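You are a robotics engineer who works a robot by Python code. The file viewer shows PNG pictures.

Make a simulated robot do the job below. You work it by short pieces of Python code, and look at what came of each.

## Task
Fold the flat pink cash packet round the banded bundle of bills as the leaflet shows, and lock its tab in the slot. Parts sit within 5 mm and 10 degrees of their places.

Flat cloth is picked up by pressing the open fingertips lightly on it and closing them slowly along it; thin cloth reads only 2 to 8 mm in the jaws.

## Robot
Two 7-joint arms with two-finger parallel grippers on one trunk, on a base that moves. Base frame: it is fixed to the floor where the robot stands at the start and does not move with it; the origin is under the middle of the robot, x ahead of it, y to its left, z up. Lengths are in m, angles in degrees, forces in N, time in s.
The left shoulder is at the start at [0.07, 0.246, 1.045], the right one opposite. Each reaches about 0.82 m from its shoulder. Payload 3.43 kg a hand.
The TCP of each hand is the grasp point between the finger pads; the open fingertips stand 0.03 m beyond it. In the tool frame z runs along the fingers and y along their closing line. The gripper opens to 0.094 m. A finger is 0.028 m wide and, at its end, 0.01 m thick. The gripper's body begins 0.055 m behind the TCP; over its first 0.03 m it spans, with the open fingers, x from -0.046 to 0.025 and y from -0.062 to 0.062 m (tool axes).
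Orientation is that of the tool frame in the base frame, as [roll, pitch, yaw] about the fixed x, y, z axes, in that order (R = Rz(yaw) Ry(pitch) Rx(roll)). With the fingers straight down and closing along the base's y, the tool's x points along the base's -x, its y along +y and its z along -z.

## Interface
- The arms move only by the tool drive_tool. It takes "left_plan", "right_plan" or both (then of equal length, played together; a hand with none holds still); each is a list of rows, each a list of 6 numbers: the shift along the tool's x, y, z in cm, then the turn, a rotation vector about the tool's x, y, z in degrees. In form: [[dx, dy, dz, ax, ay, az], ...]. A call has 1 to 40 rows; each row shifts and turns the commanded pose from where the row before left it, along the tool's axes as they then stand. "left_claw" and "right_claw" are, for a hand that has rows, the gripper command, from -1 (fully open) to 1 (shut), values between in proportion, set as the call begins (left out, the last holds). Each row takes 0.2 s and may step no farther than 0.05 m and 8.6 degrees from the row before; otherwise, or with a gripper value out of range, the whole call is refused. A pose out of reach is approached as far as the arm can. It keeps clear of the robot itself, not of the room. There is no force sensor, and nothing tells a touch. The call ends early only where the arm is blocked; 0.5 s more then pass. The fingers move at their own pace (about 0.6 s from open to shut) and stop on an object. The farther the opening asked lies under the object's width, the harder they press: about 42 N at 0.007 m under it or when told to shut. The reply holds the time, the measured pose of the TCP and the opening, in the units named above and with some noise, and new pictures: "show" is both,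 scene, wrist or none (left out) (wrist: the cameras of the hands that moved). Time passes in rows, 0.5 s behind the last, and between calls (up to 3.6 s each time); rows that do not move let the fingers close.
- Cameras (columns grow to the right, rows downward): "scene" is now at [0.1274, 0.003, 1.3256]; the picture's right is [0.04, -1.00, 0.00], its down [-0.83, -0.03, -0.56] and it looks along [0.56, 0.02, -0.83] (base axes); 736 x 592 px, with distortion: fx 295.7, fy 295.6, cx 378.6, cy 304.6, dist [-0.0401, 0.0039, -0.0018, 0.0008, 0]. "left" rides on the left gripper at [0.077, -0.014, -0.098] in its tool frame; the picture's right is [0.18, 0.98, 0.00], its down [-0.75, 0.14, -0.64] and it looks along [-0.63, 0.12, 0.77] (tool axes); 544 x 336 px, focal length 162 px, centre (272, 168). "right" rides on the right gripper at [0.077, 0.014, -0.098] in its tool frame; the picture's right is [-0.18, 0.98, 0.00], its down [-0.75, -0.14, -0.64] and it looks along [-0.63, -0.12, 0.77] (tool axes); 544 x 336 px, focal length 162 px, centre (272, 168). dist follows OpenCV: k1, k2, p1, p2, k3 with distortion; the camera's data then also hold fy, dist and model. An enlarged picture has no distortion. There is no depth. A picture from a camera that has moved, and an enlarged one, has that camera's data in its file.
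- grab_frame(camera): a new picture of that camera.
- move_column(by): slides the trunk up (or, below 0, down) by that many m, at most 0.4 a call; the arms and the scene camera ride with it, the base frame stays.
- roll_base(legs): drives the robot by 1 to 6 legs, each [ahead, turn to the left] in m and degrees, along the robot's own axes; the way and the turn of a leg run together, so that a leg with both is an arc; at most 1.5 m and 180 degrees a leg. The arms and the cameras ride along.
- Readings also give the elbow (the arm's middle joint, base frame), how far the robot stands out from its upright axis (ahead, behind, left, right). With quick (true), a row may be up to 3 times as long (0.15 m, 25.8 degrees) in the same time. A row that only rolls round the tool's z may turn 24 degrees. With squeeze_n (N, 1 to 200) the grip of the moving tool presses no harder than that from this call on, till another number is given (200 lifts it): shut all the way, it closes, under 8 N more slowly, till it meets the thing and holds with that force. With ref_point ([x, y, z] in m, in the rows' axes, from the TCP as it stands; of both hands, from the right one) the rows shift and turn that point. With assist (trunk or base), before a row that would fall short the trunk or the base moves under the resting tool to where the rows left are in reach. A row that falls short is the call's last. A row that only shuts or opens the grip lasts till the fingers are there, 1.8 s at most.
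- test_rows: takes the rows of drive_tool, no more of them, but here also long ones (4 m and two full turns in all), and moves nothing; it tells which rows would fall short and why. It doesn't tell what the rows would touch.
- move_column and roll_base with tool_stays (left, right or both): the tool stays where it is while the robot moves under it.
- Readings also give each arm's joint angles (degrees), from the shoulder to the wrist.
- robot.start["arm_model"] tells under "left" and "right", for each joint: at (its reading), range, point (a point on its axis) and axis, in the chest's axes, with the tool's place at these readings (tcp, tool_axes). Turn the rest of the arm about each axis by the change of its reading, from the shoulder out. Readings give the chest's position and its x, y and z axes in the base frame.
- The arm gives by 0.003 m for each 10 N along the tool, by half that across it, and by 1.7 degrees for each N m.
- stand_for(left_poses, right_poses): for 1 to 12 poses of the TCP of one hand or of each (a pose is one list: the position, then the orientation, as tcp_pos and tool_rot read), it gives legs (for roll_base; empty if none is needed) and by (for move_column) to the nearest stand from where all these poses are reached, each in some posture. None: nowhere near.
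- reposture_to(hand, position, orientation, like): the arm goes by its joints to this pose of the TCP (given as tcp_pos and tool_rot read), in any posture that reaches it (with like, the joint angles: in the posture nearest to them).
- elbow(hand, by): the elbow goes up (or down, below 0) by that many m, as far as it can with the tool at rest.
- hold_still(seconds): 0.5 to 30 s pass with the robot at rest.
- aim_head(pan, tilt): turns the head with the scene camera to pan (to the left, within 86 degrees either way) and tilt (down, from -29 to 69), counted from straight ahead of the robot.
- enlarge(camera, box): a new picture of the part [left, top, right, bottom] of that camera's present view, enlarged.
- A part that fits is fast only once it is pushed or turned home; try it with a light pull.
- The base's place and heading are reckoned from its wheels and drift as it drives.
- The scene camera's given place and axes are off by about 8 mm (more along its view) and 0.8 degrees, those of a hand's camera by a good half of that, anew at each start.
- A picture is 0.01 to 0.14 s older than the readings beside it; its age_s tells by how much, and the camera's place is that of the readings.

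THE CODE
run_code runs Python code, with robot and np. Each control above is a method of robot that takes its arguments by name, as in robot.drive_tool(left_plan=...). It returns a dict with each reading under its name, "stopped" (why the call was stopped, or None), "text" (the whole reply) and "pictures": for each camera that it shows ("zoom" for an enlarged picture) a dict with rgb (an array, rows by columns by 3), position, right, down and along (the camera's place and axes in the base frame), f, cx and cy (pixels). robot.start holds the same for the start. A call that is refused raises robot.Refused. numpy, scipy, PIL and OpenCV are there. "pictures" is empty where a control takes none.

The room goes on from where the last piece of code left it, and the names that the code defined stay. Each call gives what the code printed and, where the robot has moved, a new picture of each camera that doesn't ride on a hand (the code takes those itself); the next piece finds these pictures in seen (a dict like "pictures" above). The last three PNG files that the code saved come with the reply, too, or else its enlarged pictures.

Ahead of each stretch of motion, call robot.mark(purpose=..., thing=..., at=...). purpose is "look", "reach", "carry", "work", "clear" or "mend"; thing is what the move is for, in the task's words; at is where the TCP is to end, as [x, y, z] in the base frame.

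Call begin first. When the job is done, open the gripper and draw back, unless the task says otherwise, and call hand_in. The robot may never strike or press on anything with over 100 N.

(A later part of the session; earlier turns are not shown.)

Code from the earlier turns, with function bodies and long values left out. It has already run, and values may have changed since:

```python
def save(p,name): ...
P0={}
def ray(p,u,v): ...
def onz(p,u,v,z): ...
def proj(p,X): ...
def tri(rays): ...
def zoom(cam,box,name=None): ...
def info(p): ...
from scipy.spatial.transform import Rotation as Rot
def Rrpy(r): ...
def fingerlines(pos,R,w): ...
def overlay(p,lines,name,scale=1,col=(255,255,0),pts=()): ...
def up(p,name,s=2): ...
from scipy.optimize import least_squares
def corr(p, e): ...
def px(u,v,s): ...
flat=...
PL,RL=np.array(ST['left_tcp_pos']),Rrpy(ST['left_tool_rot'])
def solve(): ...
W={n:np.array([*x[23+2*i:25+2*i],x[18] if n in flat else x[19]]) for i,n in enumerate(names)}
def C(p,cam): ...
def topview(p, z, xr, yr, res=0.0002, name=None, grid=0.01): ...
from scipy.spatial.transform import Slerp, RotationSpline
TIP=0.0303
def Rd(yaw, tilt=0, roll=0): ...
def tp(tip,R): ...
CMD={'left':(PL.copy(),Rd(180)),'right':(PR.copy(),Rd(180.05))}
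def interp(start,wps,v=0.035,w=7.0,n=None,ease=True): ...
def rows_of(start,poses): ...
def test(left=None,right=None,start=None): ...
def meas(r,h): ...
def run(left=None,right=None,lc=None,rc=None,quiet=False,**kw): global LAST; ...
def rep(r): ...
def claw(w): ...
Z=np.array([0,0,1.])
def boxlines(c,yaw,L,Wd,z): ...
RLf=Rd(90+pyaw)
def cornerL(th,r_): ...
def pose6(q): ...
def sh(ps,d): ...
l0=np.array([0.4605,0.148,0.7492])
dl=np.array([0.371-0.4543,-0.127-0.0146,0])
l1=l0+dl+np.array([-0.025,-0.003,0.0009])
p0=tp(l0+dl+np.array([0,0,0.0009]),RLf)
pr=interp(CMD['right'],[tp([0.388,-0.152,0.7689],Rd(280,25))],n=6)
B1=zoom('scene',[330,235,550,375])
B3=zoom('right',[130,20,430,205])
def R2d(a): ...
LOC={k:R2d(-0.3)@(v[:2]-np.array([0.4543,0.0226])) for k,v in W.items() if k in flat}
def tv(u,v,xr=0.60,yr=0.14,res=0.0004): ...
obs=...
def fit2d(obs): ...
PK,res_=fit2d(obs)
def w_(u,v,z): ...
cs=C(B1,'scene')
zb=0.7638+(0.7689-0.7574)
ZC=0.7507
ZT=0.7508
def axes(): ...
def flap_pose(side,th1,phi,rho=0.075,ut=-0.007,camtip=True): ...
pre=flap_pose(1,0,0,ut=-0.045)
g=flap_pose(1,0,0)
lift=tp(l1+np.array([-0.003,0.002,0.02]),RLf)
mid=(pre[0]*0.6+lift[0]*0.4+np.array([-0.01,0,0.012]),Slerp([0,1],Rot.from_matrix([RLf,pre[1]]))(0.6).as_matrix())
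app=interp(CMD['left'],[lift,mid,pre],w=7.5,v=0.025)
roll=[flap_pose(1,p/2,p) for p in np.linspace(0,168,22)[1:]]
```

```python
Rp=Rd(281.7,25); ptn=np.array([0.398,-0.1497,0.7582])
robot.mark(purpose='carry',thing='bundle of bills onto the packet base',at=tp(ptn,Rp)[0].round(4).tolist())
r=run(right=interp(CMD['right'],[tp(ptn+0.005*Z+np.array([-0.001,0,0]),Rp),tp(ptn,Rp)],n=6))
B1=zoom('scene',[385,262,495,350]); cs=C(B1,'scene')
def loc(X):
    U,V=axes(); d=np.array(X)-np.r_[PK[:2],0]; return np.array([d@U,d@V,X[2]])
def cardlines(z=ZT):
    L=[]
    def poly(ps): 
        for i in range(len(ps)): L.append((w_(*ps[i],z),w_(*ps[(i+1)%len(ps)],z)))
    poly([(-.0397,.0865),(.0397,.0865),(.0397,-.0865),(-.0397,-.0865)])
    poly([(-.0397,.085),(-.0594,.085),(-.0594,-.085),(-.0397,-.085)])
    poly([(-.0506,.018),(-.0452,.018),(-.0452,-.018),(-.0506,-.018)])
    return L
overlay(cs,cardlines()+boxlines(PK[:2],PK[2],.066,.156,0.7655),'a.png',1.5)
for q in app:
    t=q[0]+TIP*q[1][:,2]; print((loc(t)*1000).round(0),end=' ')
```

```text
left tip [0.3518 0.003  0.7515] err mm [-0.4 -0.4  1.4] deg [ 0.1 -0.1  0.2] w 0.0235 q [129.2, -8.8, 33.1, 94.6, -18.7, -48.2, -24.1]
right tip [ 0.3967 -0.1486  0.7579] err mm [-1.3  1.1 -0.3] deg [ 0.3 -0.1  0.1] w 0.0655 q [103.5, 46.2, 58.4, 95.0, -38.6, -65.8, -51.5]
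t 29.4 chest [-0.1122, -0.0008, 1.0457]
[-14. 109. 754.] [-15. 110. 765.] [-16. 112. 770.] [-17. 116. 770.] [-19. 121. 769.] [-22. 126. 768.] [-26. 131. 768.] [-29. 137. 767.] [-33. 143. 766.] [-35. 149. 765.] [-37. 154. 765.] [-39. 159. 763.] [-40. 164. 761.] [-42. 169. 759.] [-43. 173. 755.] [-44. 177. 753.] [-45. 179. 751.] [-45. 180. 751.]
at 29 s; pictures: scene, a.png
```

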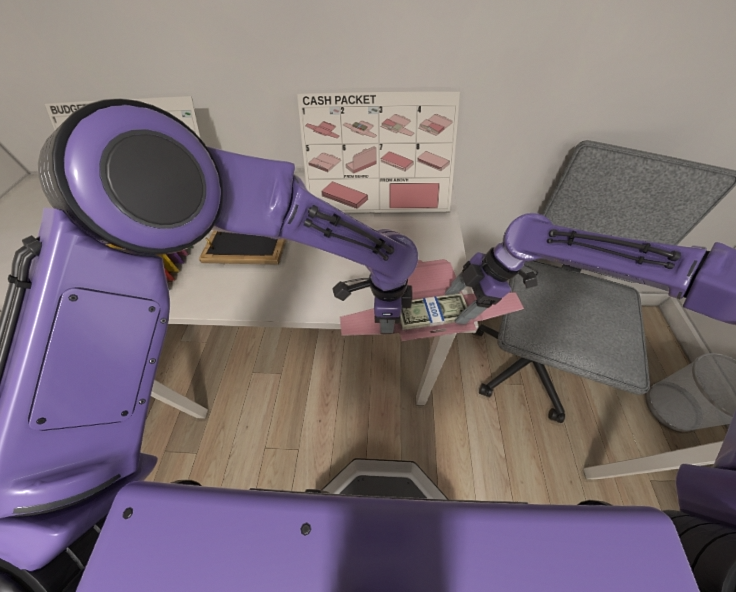

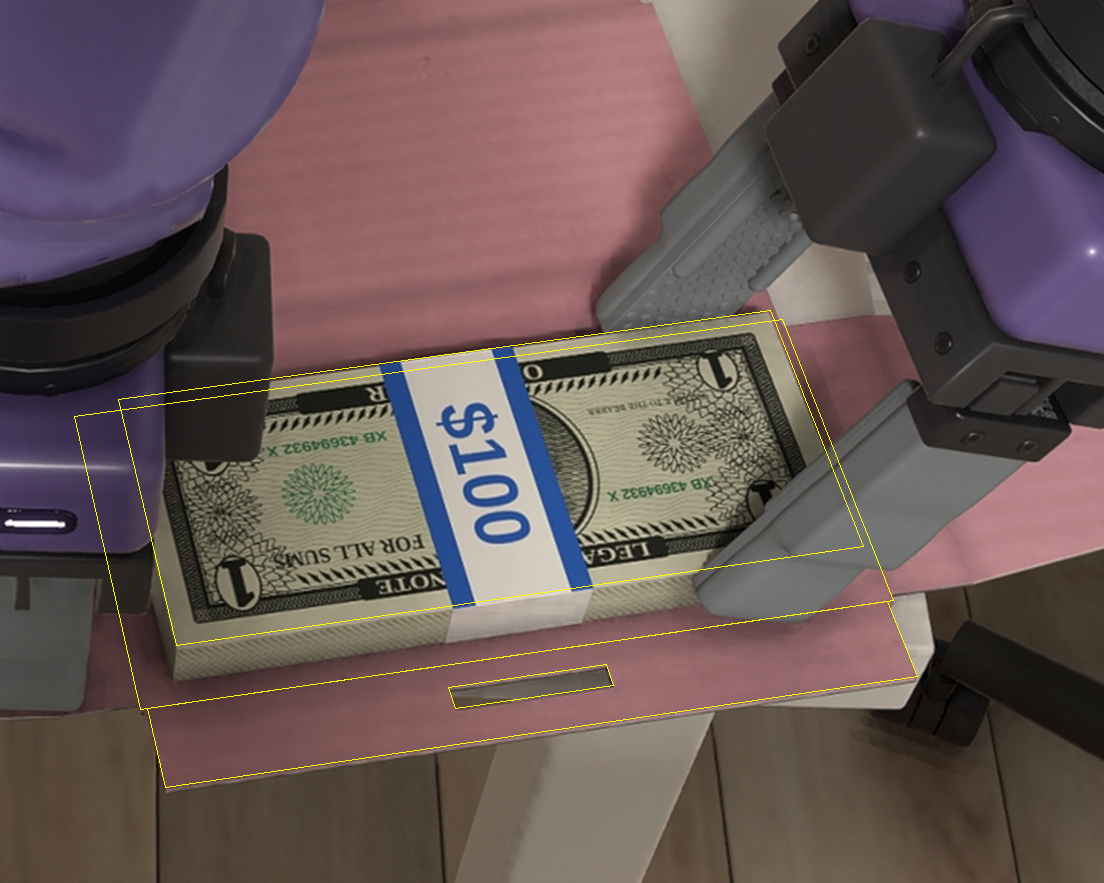

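```python
def slerp(A,B,t): return Slerp([0,1],Rot.from_matrix([A,B]))(t).as_matrix()
robot.mark(purpose='reach',thing='left flap of the packet',at=g[0].round(4).tolist())
app=interp(CMD['left'],[tp(w_(-0.018,0.112,0.768),slerp(RLf,pre[1],0.05)),tp(w_(-0.05,0.155,0.774),slerp(RLf,pre[1],0.6)),pre],w=7.8,v=0.025)
print(len(app))
r=run(left=app,right=[tp(ptn-0.001*Z,Rp)],lc=claw(0.016))
B2=zoom('left',[170,70,390,205]); 
def flaplines(side,th1,phi):
    U,V=axes(); V=V*side; hw=0.018 if side>0 else 0.020
    f=lambda a:np.cos(np.radians(a))*V+np.sin(np.radians(a))*Z
    H1=np.r_[PK[:2],ZC]+0.0865*V; H2=H1+hw*f(th1); T=H2+0.1077*f(phi)
    k=[H1-.038*U,H2-.038*U,T-.024*U,T+.024*U,H2+.038*U,H1+.038*U]
    return [(k[i],k[(i+1)%6]) for i in range(6)]+[(k[1],k[4])]
overlay(C(B2,'left'),flaplines(1,0,0)+fingerlines(*meas(r,'left'),r['left_width']+.0018),'b.png',2)
B1=zoom('scene',[320,262,495,380]); overlay(C(B1,'scene'),cardlines()+flaplines(1,0,0)+fingerlines(*meas(r,'left'),r['left_width']+.0018),'a.png',1.5)
```

```text
17
left tip [0.3058 0.0663 0.752 ] err mm [-1.3 -0.4  1.3] deg [0.1 0.  0.1] w 0.0161 q [51.7, 21.9, 64.7, 113.9, -146.9, -165.0, 92.6]
right tip [ 0.3969 -0.1491  0.7577] err mm [-1.1  0.6  0.5] deg [ 0.2 -0.   0.1] w 0.0655 q [103.6, 46.1, 58.4, 94.9, -38.4, -66.1, -51.4]
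t 34.8 chest [-0.1125, -0.0001, 1.0436]
at 35 s; pictures: scene, b.png, a.png
```

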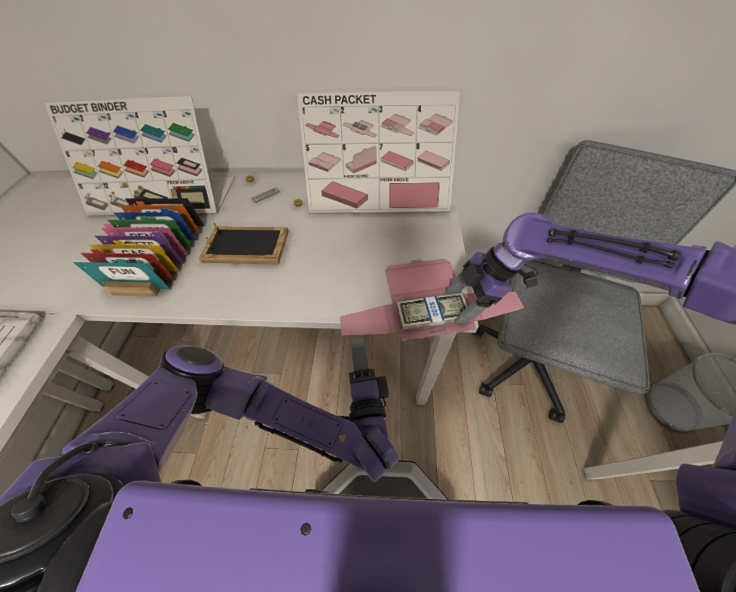

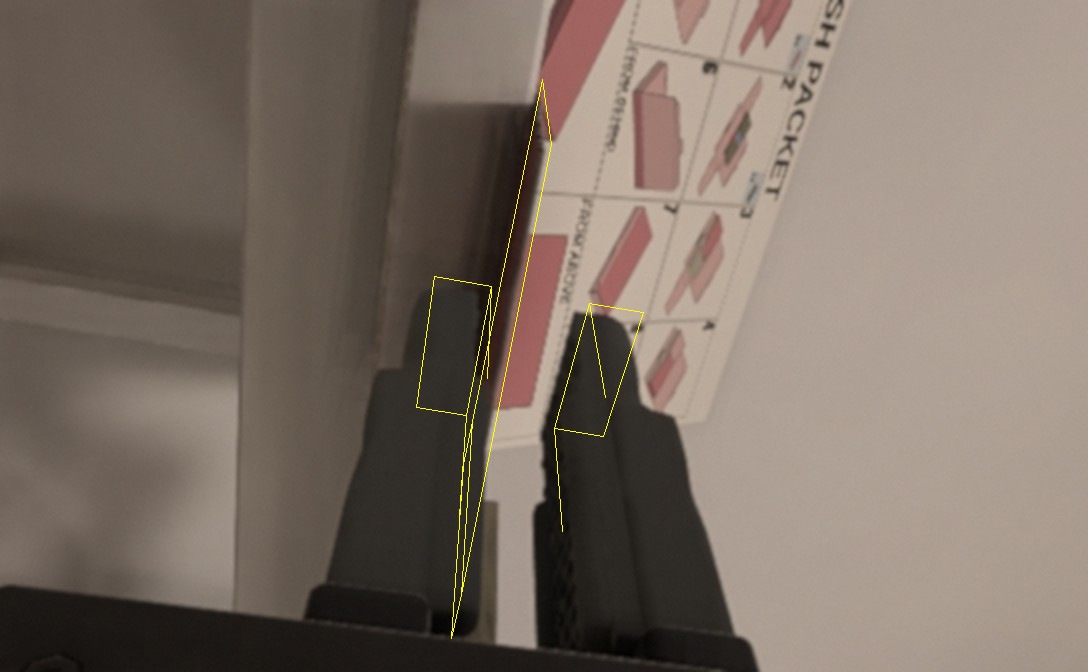

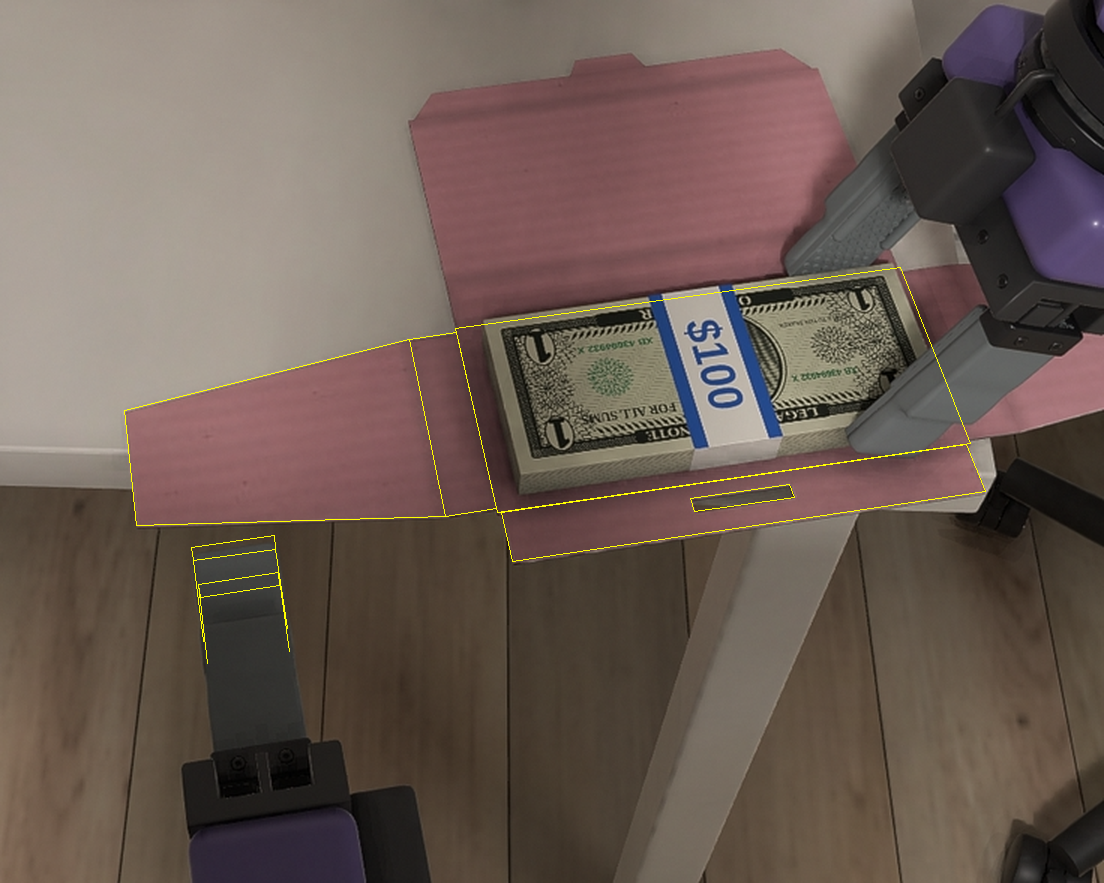

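```python
print(r['text'])
def ease_list(n,a=0.2):
    u=np.arange(1,n+1)/n; vm=1/(1-a)
    return np.where(u<a,vm*u*u/(2*a),np.where(u>1-a,1-vm*(1-u)**2/(2*a),vm*(u-a/2)))
roll=[flap_pose(1,p/2,p) for p in 168*ease_list(24,0.15)]
test(left=interp(CMD['left'],[g],n=4)+roll)
pl=robot.grab_frame(camera='left')['pictures']['left']; print(info(pl)); print(info(B2))
pm,Rm=meas(r,'left'); print(Rm.T@(pl['position']-pm), Rm.T@pl['along'], RL.T@(P0['left']['position']-PL), RL.T@P0['left']['along'])
```

```text
time: 34.8
left_tcp_pos: [0.2761, 0.0602, 0.752]
left_tool_rot: [90.0, -0.1, 101.6]
left_width: 0.0161
left_joint angles: [51.7, 21.9, 64.7, 113.9, -146.9, -165.0, 92.6]
left_elbow: [0.1705, 0.3289, 0.8639]
right_tcp_pos: [0.3995, -0.1617, 0.7851]
right_tool_rot: [-179.9, 25.2, -78.2]
right_width: 0.0655
right_joint angles: [103.6, 46.1, 58.4, 94.9, -38.4, -66.1, -51.4]
right_elbow: [0.1749, -0.4372, 1.0799]
left joints allow a turn about the tool's z of: [260.0, -90.0]
right joints allow a turn about the tool's z of: [290.0, -130.0]
trunk travel left (down, up): [-0.625, 0.215]
robot x, y, heading: [-0.1093, 0.0012, -0.1]
stands out: [0.59, 0.272, 0.397, 0.516]
chest position: [-0.1125, -0.0001, 1.0436]
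chest axes: [[1.0, -0.0018, 0.0006], [0.0018, 1.0, -0.0001], [-0.0006, 0.0001, 1.0]]
head pan, tilt: [2.3, 55.7]
every row is in reach
{'position': [0.1652, 0.1147, 0.7352], 'right': [-0.0373, 0.1792, 0.9831], 'down': [-0.4768, -0.8678, 0.1401], 'along': [0.8782, -0.4635, 0.1179], 'f': 162.5, 'cx': 272.0, 'cy': 168.0, 'age_s': 0.043}
{'position': [0.1652, 0.1147, 0.7352], 'right': [-0.0373, 0.1792, 0.9831], 'down': [-0.4768, -0.8678, 0.1401], 'along': [0.8782, -0.4635, 0.1179], 'f': 401.8, 'cx': 252.2, 'cy': 243.4, 'age_s': 0.043}
[ 0.07565696 -0.01693207 -0.09767615] [-0.63041302  0.11900046  0.76706337] [ 0.0771     -0.0141312  -0.09672481] [-0.6299      0.11726028  0.76770583]
at 35 s; pictures: scene
```

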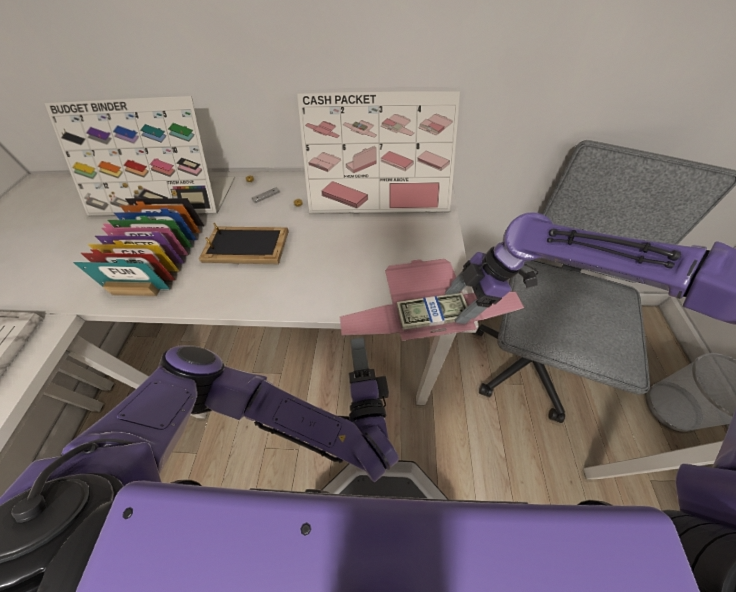

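```python
r=run(left=interp(CMD['left'],[g],n=5))
r=run(left=[g],lc=1,squeeze_n=10)
def tool_from_cam(h):
    p=robot.grab_frame(camera=h)['pictures'][h]
    B=np.array([p['right'],p['down'],p['along']]).T
    B0=np.array([P0[h]['right'],P0[h]['down'],P0[h]['along']]).T
    R0=Rd(180) if h=='left' else Rd(180.1)
    R=B@B0.T@R0; U_,_,Vt=np.linalg.svd(R); R=U_@Vt
    return p['position']-R@np.array([0.077,-0.014 if h=='left' else 0.014,-0.0975]),R
for h in('left','right'):
    p,R=tool_from_cam(h); print(h,(p+TIP*R[:,2]).round(4))
B1=zoom('scene',[320,262,495,380]); overlay(C(B1,'scene'),cardlines()+flaplines(1,0,0),'a.png',1.5)
B2=zoom('left',[170,70,390,205]); up(B2,'b.png')
```

```text
left tip [0.3429 0.0745 0.7523] err mm [-1.4  0.3  1.6] deg [ 0.2 -0.1  0. ] w 0.0161 q [59.1, 22.0, 61.9, 111.5, -148.0, -154.9, 89.2]
right tip [ 0.397  -0.1491  0.7577] err mm [-1.   0.6  0.5] deg [ 0.2 -0.   0.1] w 0.0655 q [103.5, 46.1, 58.4, 94.8, -38.4, -66.0, -51.5]
t 36.2 chest [-0.1125, -0.0001, 1.0441]
left tip [0.3432 0.0746 0.7522] err mm [-1.1  0.4  1.5] deg [ 0.1 -0.1  0. ] w 0.0003 q [59.2, 22.0, 61.9, 111.5, -148.0, -154.8, 89.3]
right tip [ 0.397  -0.149   0.7577] err mm [-1.   0.7  0.5] deg [ 0.2 -0.   0.1] w 0.0655 q [103.5, 46.1, 58.4, 94.8, -38.4, -66.0, -51.5]
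t 37.4 chest [-0.1124, -0.0001, 1.0441]
left [0.3439 0.0744 0.749 ]
right [ 0.3978 -0.1505  0.7586]
at 37 s; pictures: scene, a.png, b.png
```

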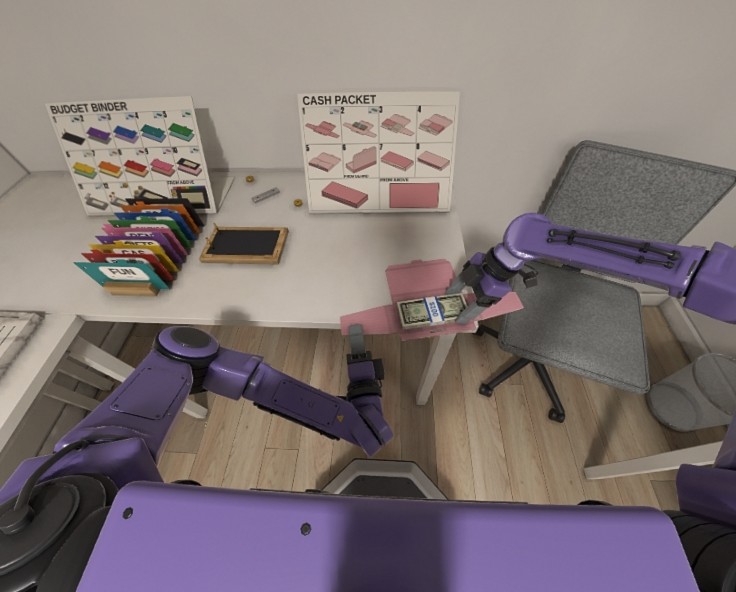

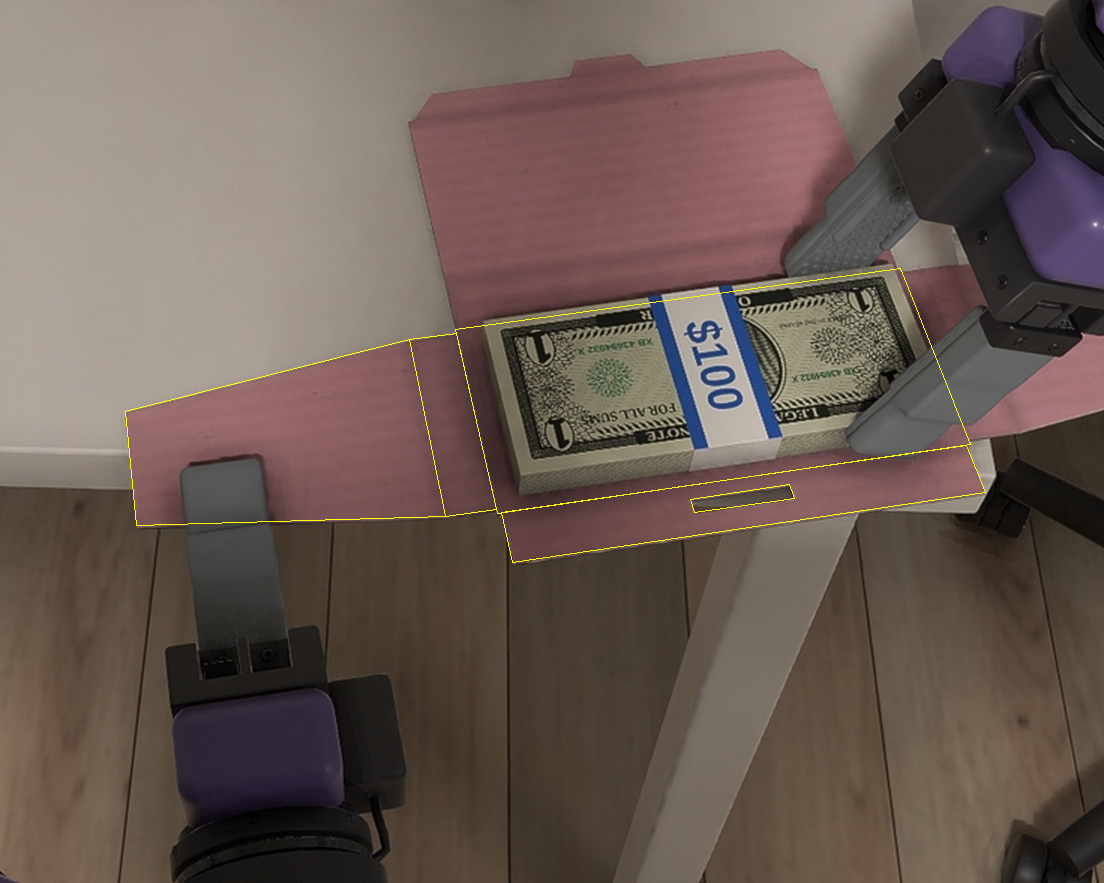

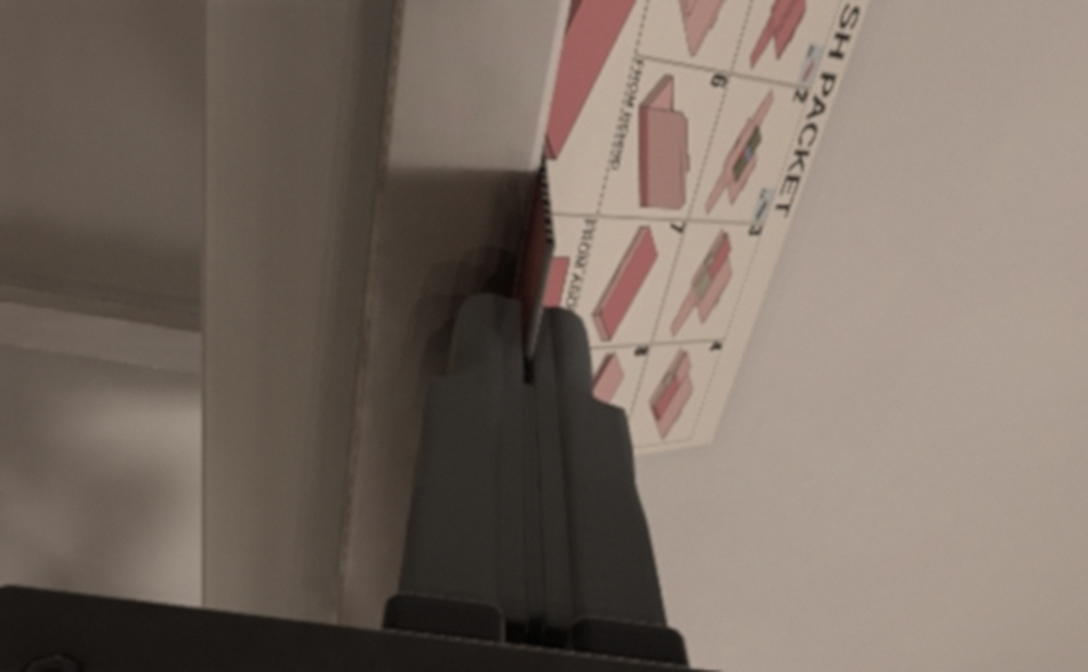

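```python
robot.mark(purpose='work',thing='left flap of the packet',at=flap_pose(1,84,168)[0].round(4).tolist())
r=run(left=[flap_pose(1,p/2,p) for p in 90*ease_list(14,0.2)])
B1=zoom('scene',[340,245,515,365]); overlay(C(B1,'scene'),cardlines()+flaplines(1,45,90),'a.png',1.5)
B2=zoom('left',[130,0,430,205]); overlay(C(B2,'left'),flaplines(1,45,90),'b.png',2)
for h in('left','right'):
    p,R=tool_from_cam(h); print(h,(p+TIP*R[:,2]).round(4))
```

```text
left tip [ 0.3593 -0.0038  0.8382] err mm [-1.   0.7 -0.2] deg [0.3 0.1 0.2] w 0.0003 q [64.3, 10.5, 72.7, 110.7, -131.1, -165.2, -3.8]
right tip [ 0.3968 -0.1497  0.7575] err mm [-1.2 -0.   0.3] deg [ 0.3 -0.2  0.1] w 0.0655 q [103.5, 46.2, 58.4, 94.9, -38.6, -65.8, -51.5]
t 40.7 chest [-0.1123, -0.0, 1.0441]
left [ 0.3591 -0.0046  0.8381]
right [ 0.3993 -0.1497  0.7594]
at 41 s; pictures: scene, a.png, b.png
```

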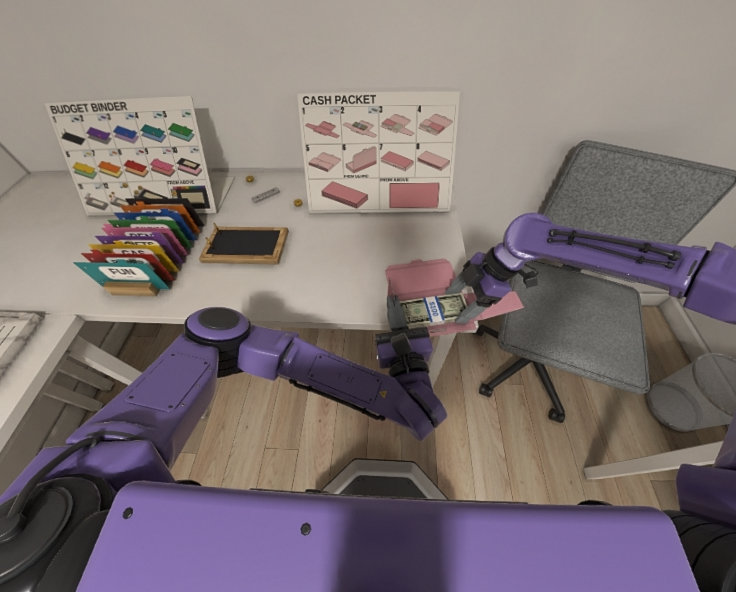

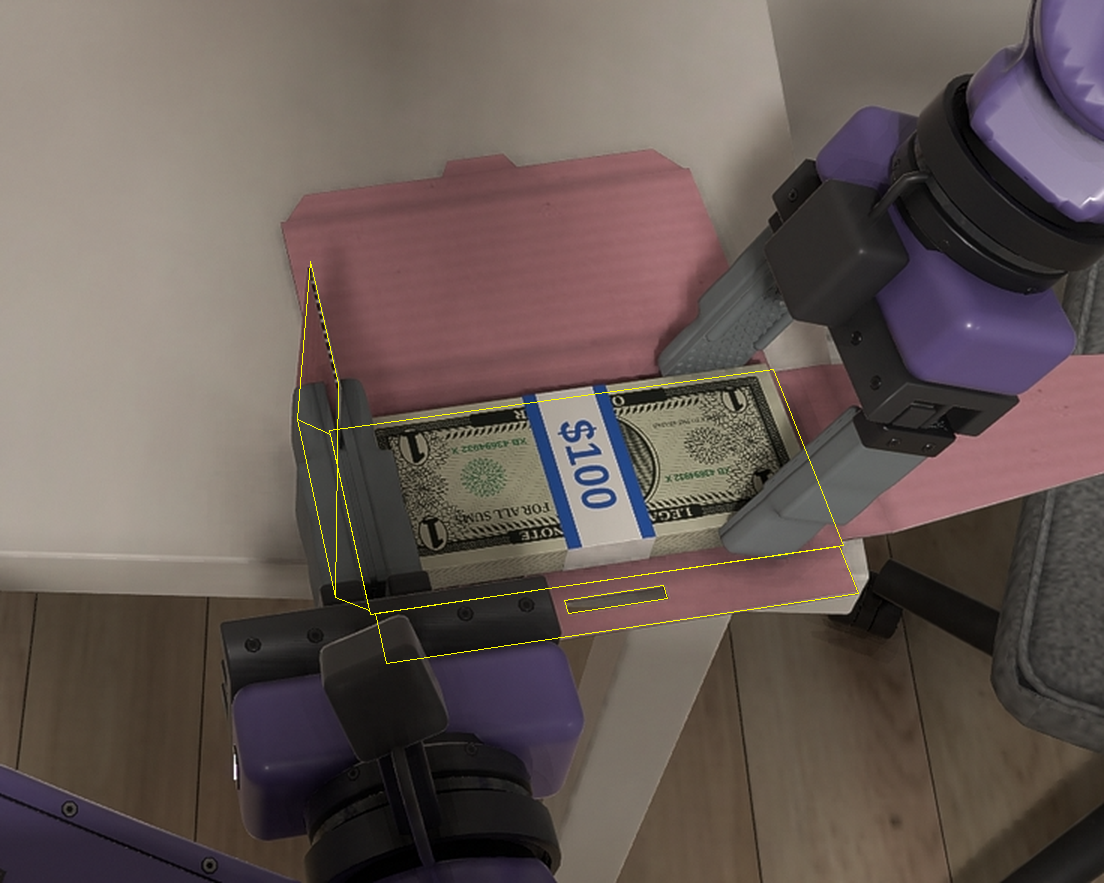

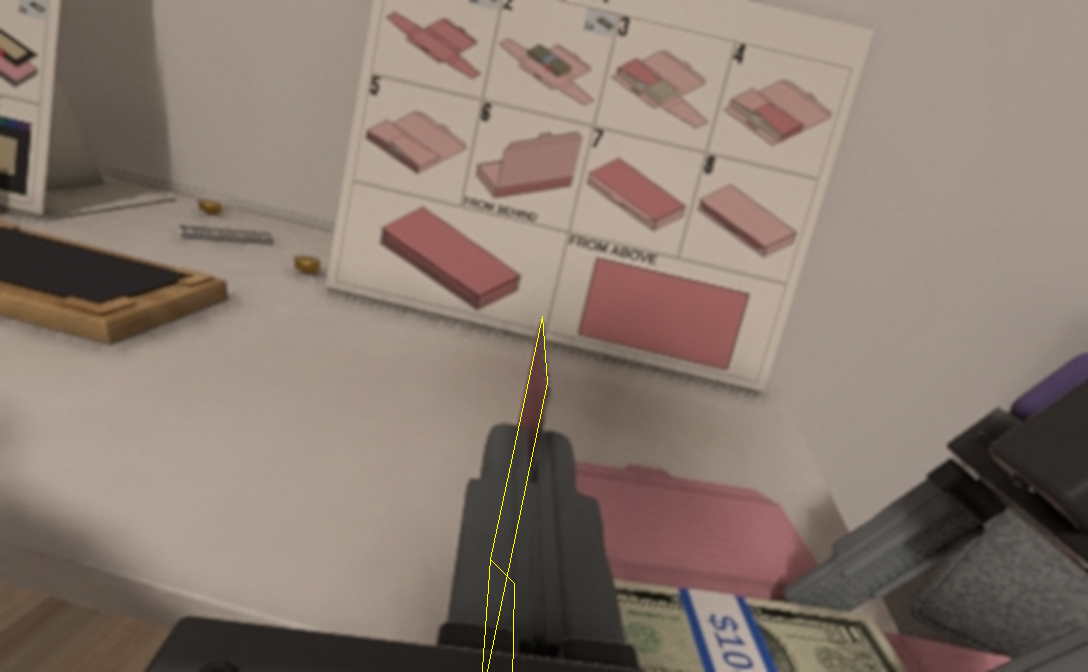

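```python
r=run(left=[flap_pose(1,p/2+2*(p-90)/80,p) for p in 90+80*ease_list(13,0.2)])
B1=zoom('scene',[370,255,495,355]); overlay(C(B1,'scene'),cardlines()+flaplines(1,87,170),'a.png',1.5)
B2=zoom('left',[130,50,430,235]); up(B2,'b.png')
B3=zoom('right',[150,100,390,248]); up(B3,'c.png')
```

```text
left tip [ 0.3768 -0.0865  0.7809] err mm [-0.5  1.9 -0.8] deg [ 0.3 -0.1  0.6] w 0.0003 q [74.7, -15.1, 55.7, 83.6, -113.4, -152.9, -71.7]
right tip [ 0.3968 -0.1498  0.7575] err mm [-1.2 -0.1  0.3] deg [ 0.1 -0.1 -0.1] w 0.0655 q [103.4, 46.2, 58.3, 94.9, -38.7, -65.7, -51.5]
t 43.6 chest [-0.1118, 0.0001, 1.0463]
at 44 s; pictures: scene, a.png, b.png, c.png
```

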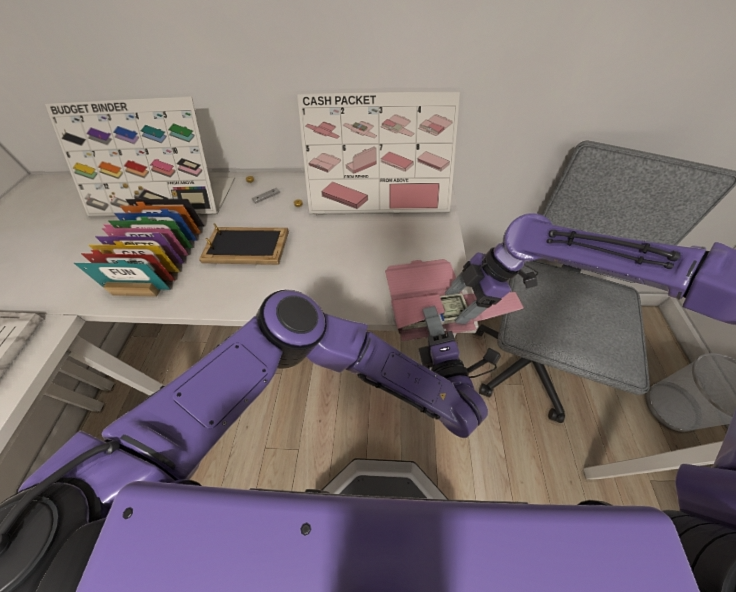

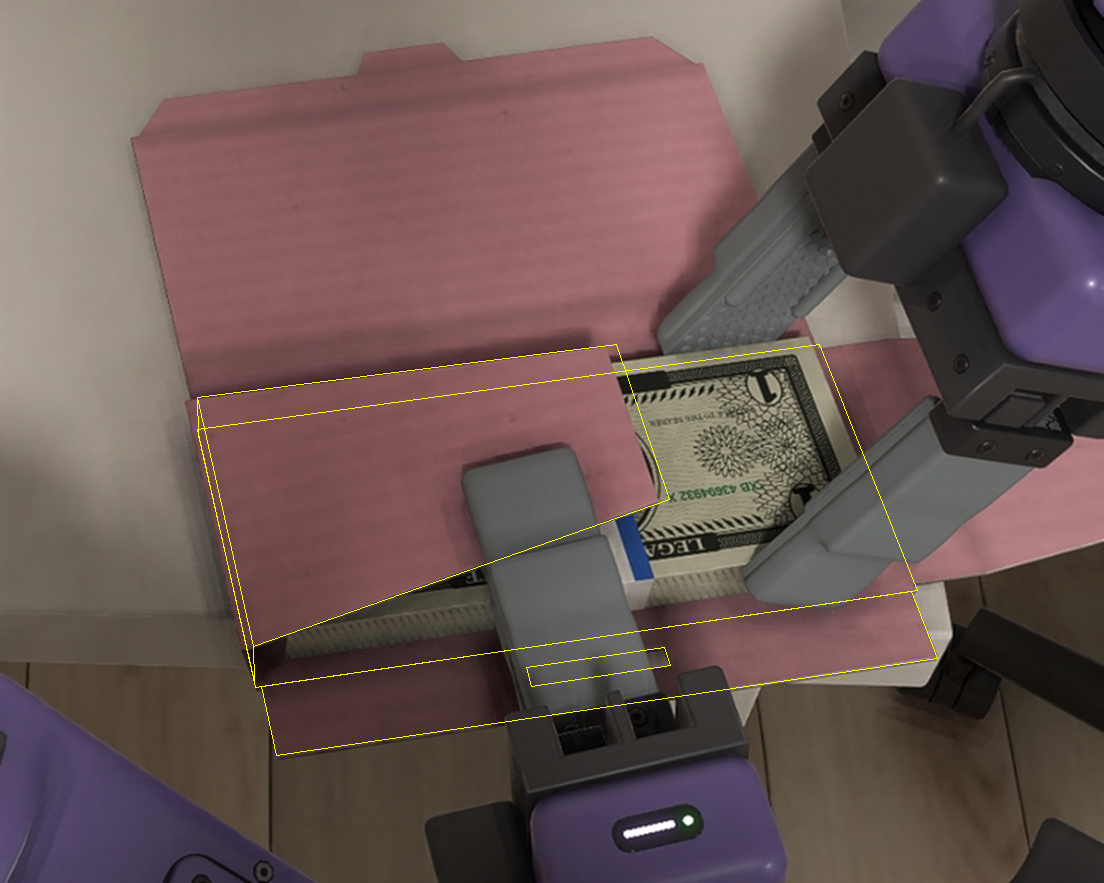

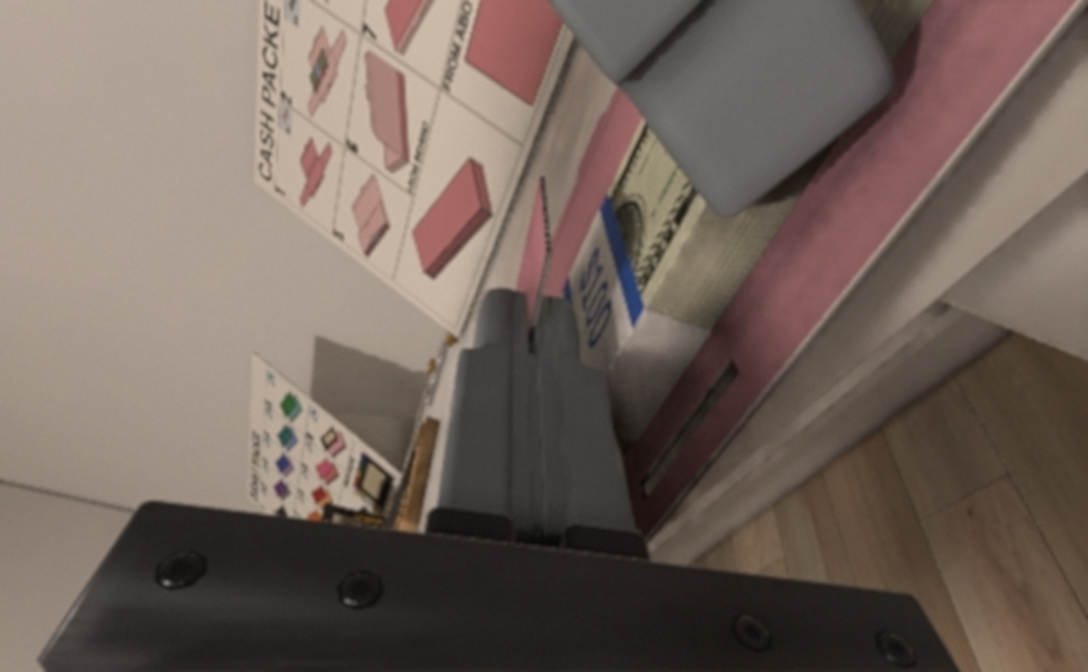

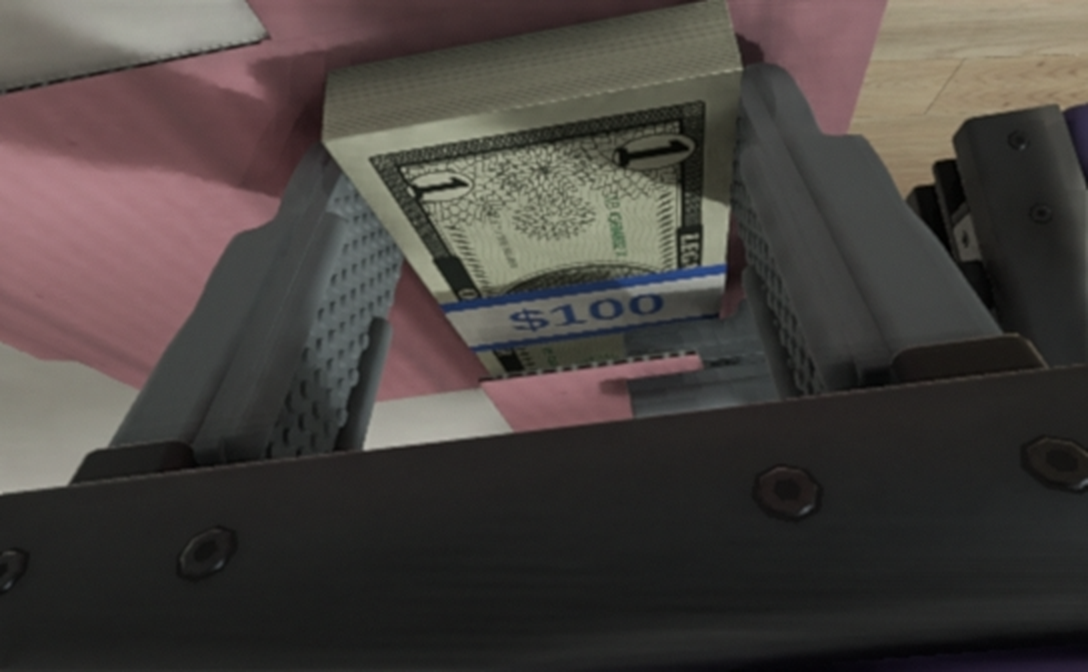

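```python
U,V=axes()
q=flap_pose(1,96,170)
r=run(left=[flap_pose(1,92,170),q],quiet=True)
robot.mark(purpose='clear',thing='left flap of the packet',at=(q[0]-0.04*U).round(4).tolist())
q1=(q[0]+0.002*Z,q[1]); q2=(q[0]-0.042*U+0.006*Z,q[1])
r=run(left=[q1]+interp(q1,[q2],n=5),lc=claw(0.008))
B1=zoom('scene',[370,255,495,355]); overlay(C(B1,'scene'),cardlines()+flaplines(1,90,170),'a.png',1.5)
B2=zoom('left',[130,50,430,235]); up(B2,'b.png')
B3=zoom('right',[150,100,390,248]); up(B3,'c.png')
```

```text
left tip [ 0.3361 -0.099   0.7874] err mm [-0.6  0.6 -0.3] deg [ 0.1 -0.1  0. ] w 0.0085 q [58.8, -9.8, 68.0, 87.3, -129.4, -163.2, -79.3]
right tip [ 0.399  -0.1499  0.7584] err mm [ 1.  -0.2  1.2] deg [ 0. -0.  0.] w 0.0655 q [103.5, 46.1, 58.3, 94.8, -38.5, -66.0, -51.5]
t 46.0 chest [-0.1121, -0.0006, 1.0446]
at 46 s; pictures: scene, a.png, b.png, c.png
```

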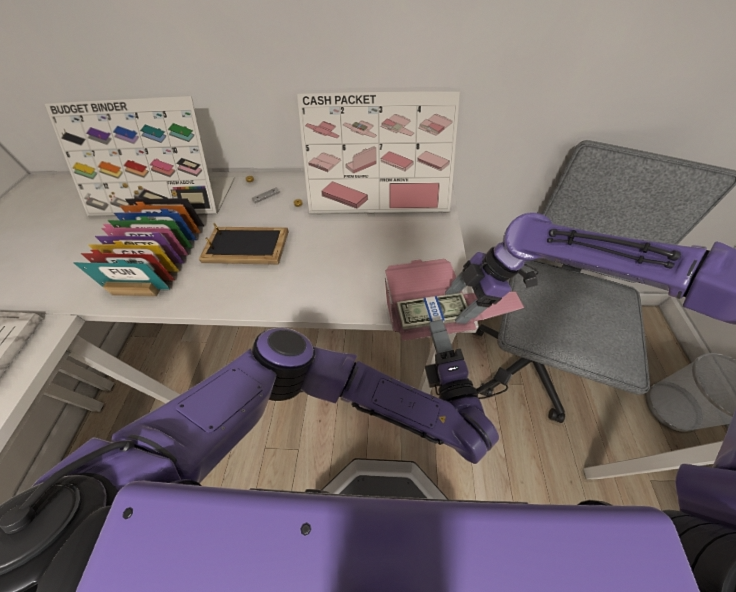

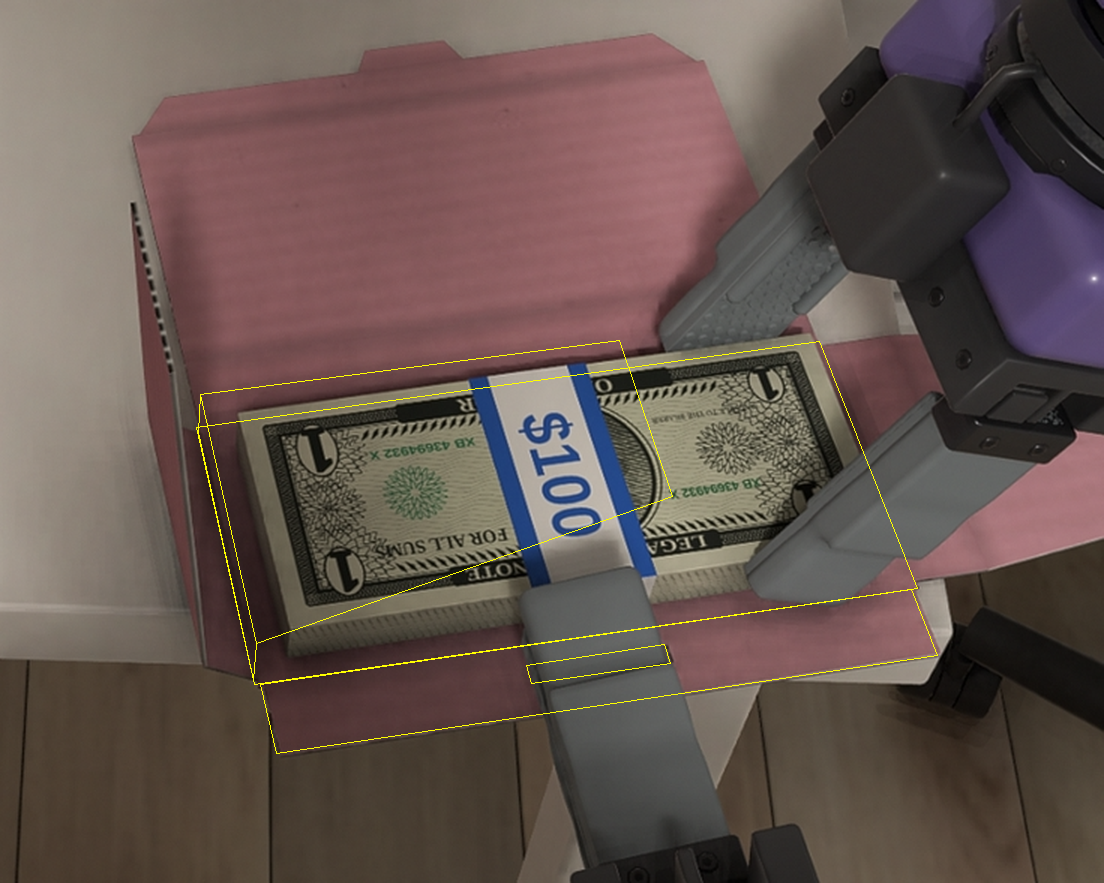

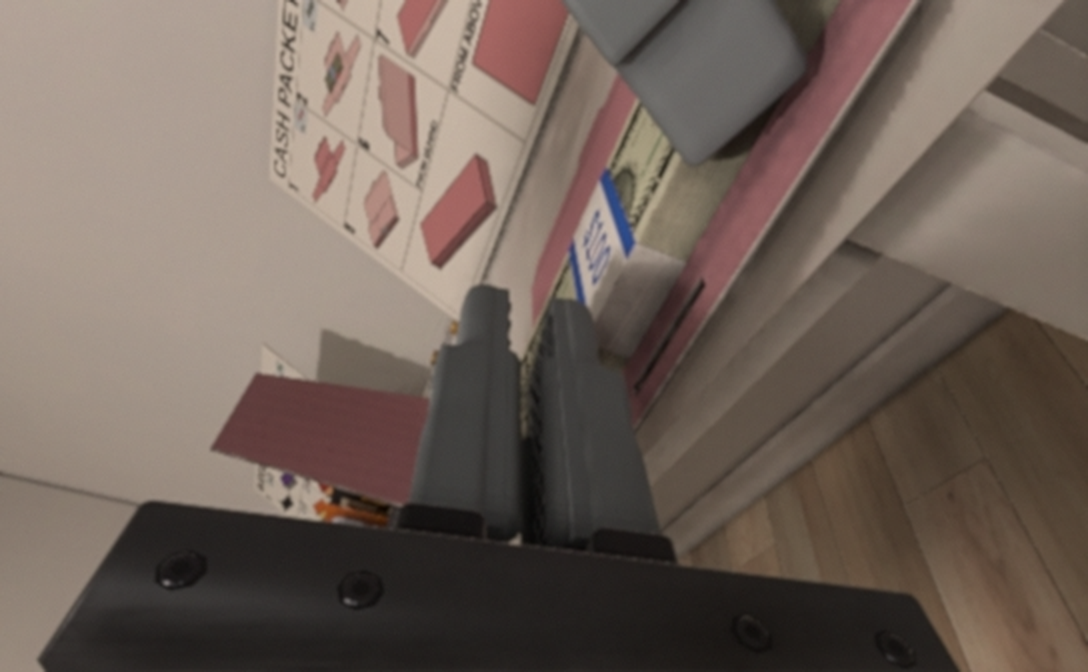

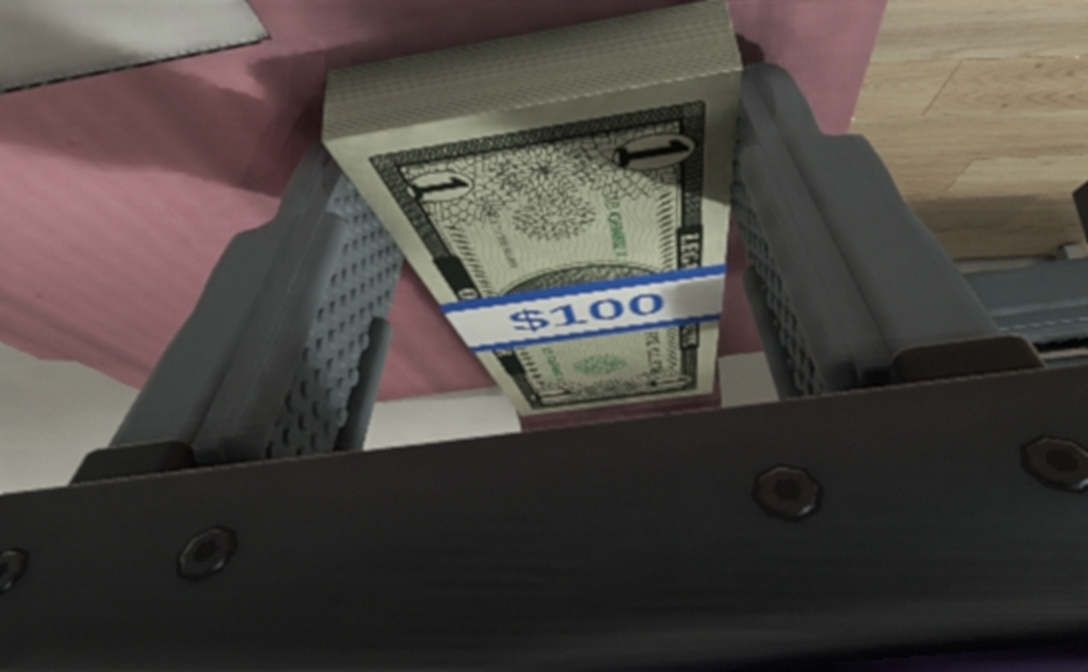

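```python
def flap_pts(side,th1,phi):
    U,V=axes(); V=V*side; hw=0.018 if side>0 else 0.020
    f=lambda a:np.cos(np.radians(a))*V+np.sin(np.radians(a))*Z
    H1=np.r_[PK[:2],ZC]+0.0865*V; H2=H1+hw*f(th1); T=H2+0.1077*f(phi)
    return dict(h2n=H2-.038*U,h2f=H2+.038*U,tn=T-.024*U,tf=T+.024*U)
def fit_flap(side,obs,x0=(45,90)):
    f=lambda x:np.concatenate([(proj(p,flap_pts(side,*x)[k])-[u,v])/p['f']*1000 for k,p,u,v in obs])
    s=least_squares(f,x0); return s.x.round(1),s.fun.round(1)
cs=C(B1,'scene'); c2=C(B2,'left')
print(fit_flap(1,[('tf',cs,*px(133,203,1.5)),('tn',cs,*px(171,372,1.5)),('h2n',cs,*px(204,667,1.5)),('tf',c2,*px(256,373,2)),('tn',c2,*px(211,450,2))]))
S=zoom('scene',[372,272,432,345],'a.png')
```

```text
(array([38.1, 87. ]), array([ 2.3, -1.1,  2.2, -0.6, -1.8, -0.5,  0.7,  1.6, -1.2,  1. ]))
at 46 s; pictures: a.png
```

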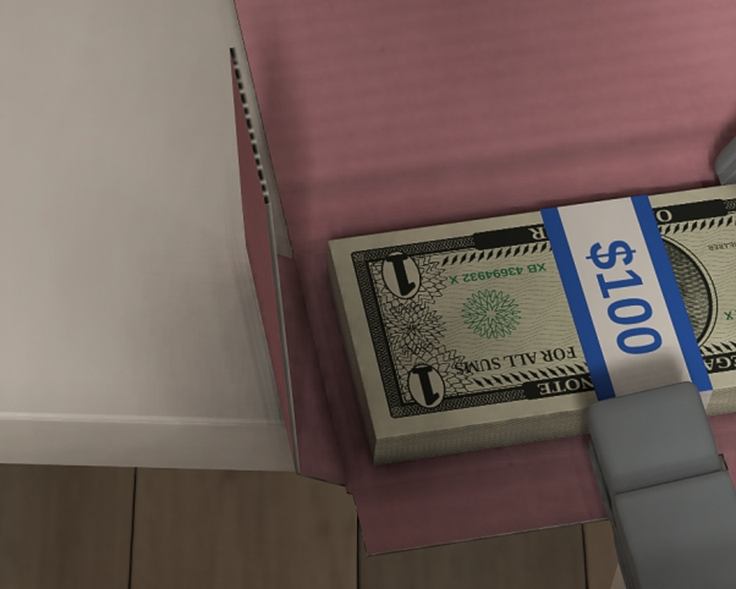

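```python
PK0=PK.copy()
def lid_pose(th3,phi,rho=0.050,vt=-0.068,camtip=True,yawoff=0):
    U,V=axes()
    f=lambda a:np.cos(np.radians(a))*U+np.sin(np.radians(a))*Z
    H3=np.r_[PK[:2],ZC]+0.0397*U; H4=H3+0.022*f(th3)
    tip=H4+rho*f(phi)+vt*V
    c,s_=np.cos(np.radians(yawoff)),np.sin(np.radians(yawoff))
    zz=c*V+s_*f(phi); xx=(c*f(phi)-s_*V)*(1 if camtip else -1)
    return tp(tip,np.c_[xx,np.cross(zz,xx),zz])
def Rl(yaw,tilt,roll=0): return Rd(yaw+PK[2],tilt,roll)
for yaw in (-15,):
  for camtip in (True,False):
    PK=PK0.copy()
    a=[tp(ptn+0.04*Z,Rp),flap_pose(-1,0,0,0.06,-0.05),flap_pose(-1,0,0,0.06)]
    PK=np.array([0.39,-0.125,yaw]); U,V=axes()
    a+=[flap_pose(-1,p/2,p,0.06) for p in (0,45,90,130,170)]+[flap_pose(-1,85,170,0.06,-0.07)]
    print(yaw,camtip); test(right=a)
    b=[tp(ptn+0.04*Z,Rp),lid_pose(0,0,vt=-0.11,camtip=camtip)]+[lid_pose(min(92,p*0.68),p,camtip=camtip) for p in (0,45,90,135,168)]
    test(right=b)
l=[flap_pose(1,45,120,0.075,-0.06),tp(w_(-0.06,0.14,0.83),slerp(flap_pose(1,0,30)[1],Rl(90,35),0.6)),tp(w_(-0.008,0.125,0.81),Rl(90,35)),tp(w_(-0.008,0.045,0.777),Rl(90,35)),tp(w_(-0.008,0.0,0.777),Rl(90,35)),tp(w_(-0.008,0.0,0.781),Rl(145,60))]
test(left=l)
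PKT=PK.copy(); PK=PK0.copy()
```

```text
-15 True
right hand would fall short: row 4, 5, 6, 7, 8, 9 (row 4: the arm would meet the other arm; short by 0.008 m and 3.0 degrees; the last pose is in reach with the trunk moved by -0.1 m; with assist the robot looks for a place from which the rows are in reach)
right hand would fall short: row 4, 5, 6, 7 (row 4: joint 3, 7 at its end (1 is at the shoulder); short by 0.045 m and 42.0 degrees; another posture of the arm reaches the last pose; with assist the robot looks for a place from which the rows are in reach)
-15 False
right hand would fall short: row 4, 5, 6, 7, 8, 9 (row 4: the arm would meet the other arm; short by 0.008 m and 3.0 degrees; the last pose is in reach with the trunk moved by -0.1 m; with assist the robot looks for a place from which the rows are in reach)
every row is in reach
every row is in reach
at 46 s; pictures: scene
```

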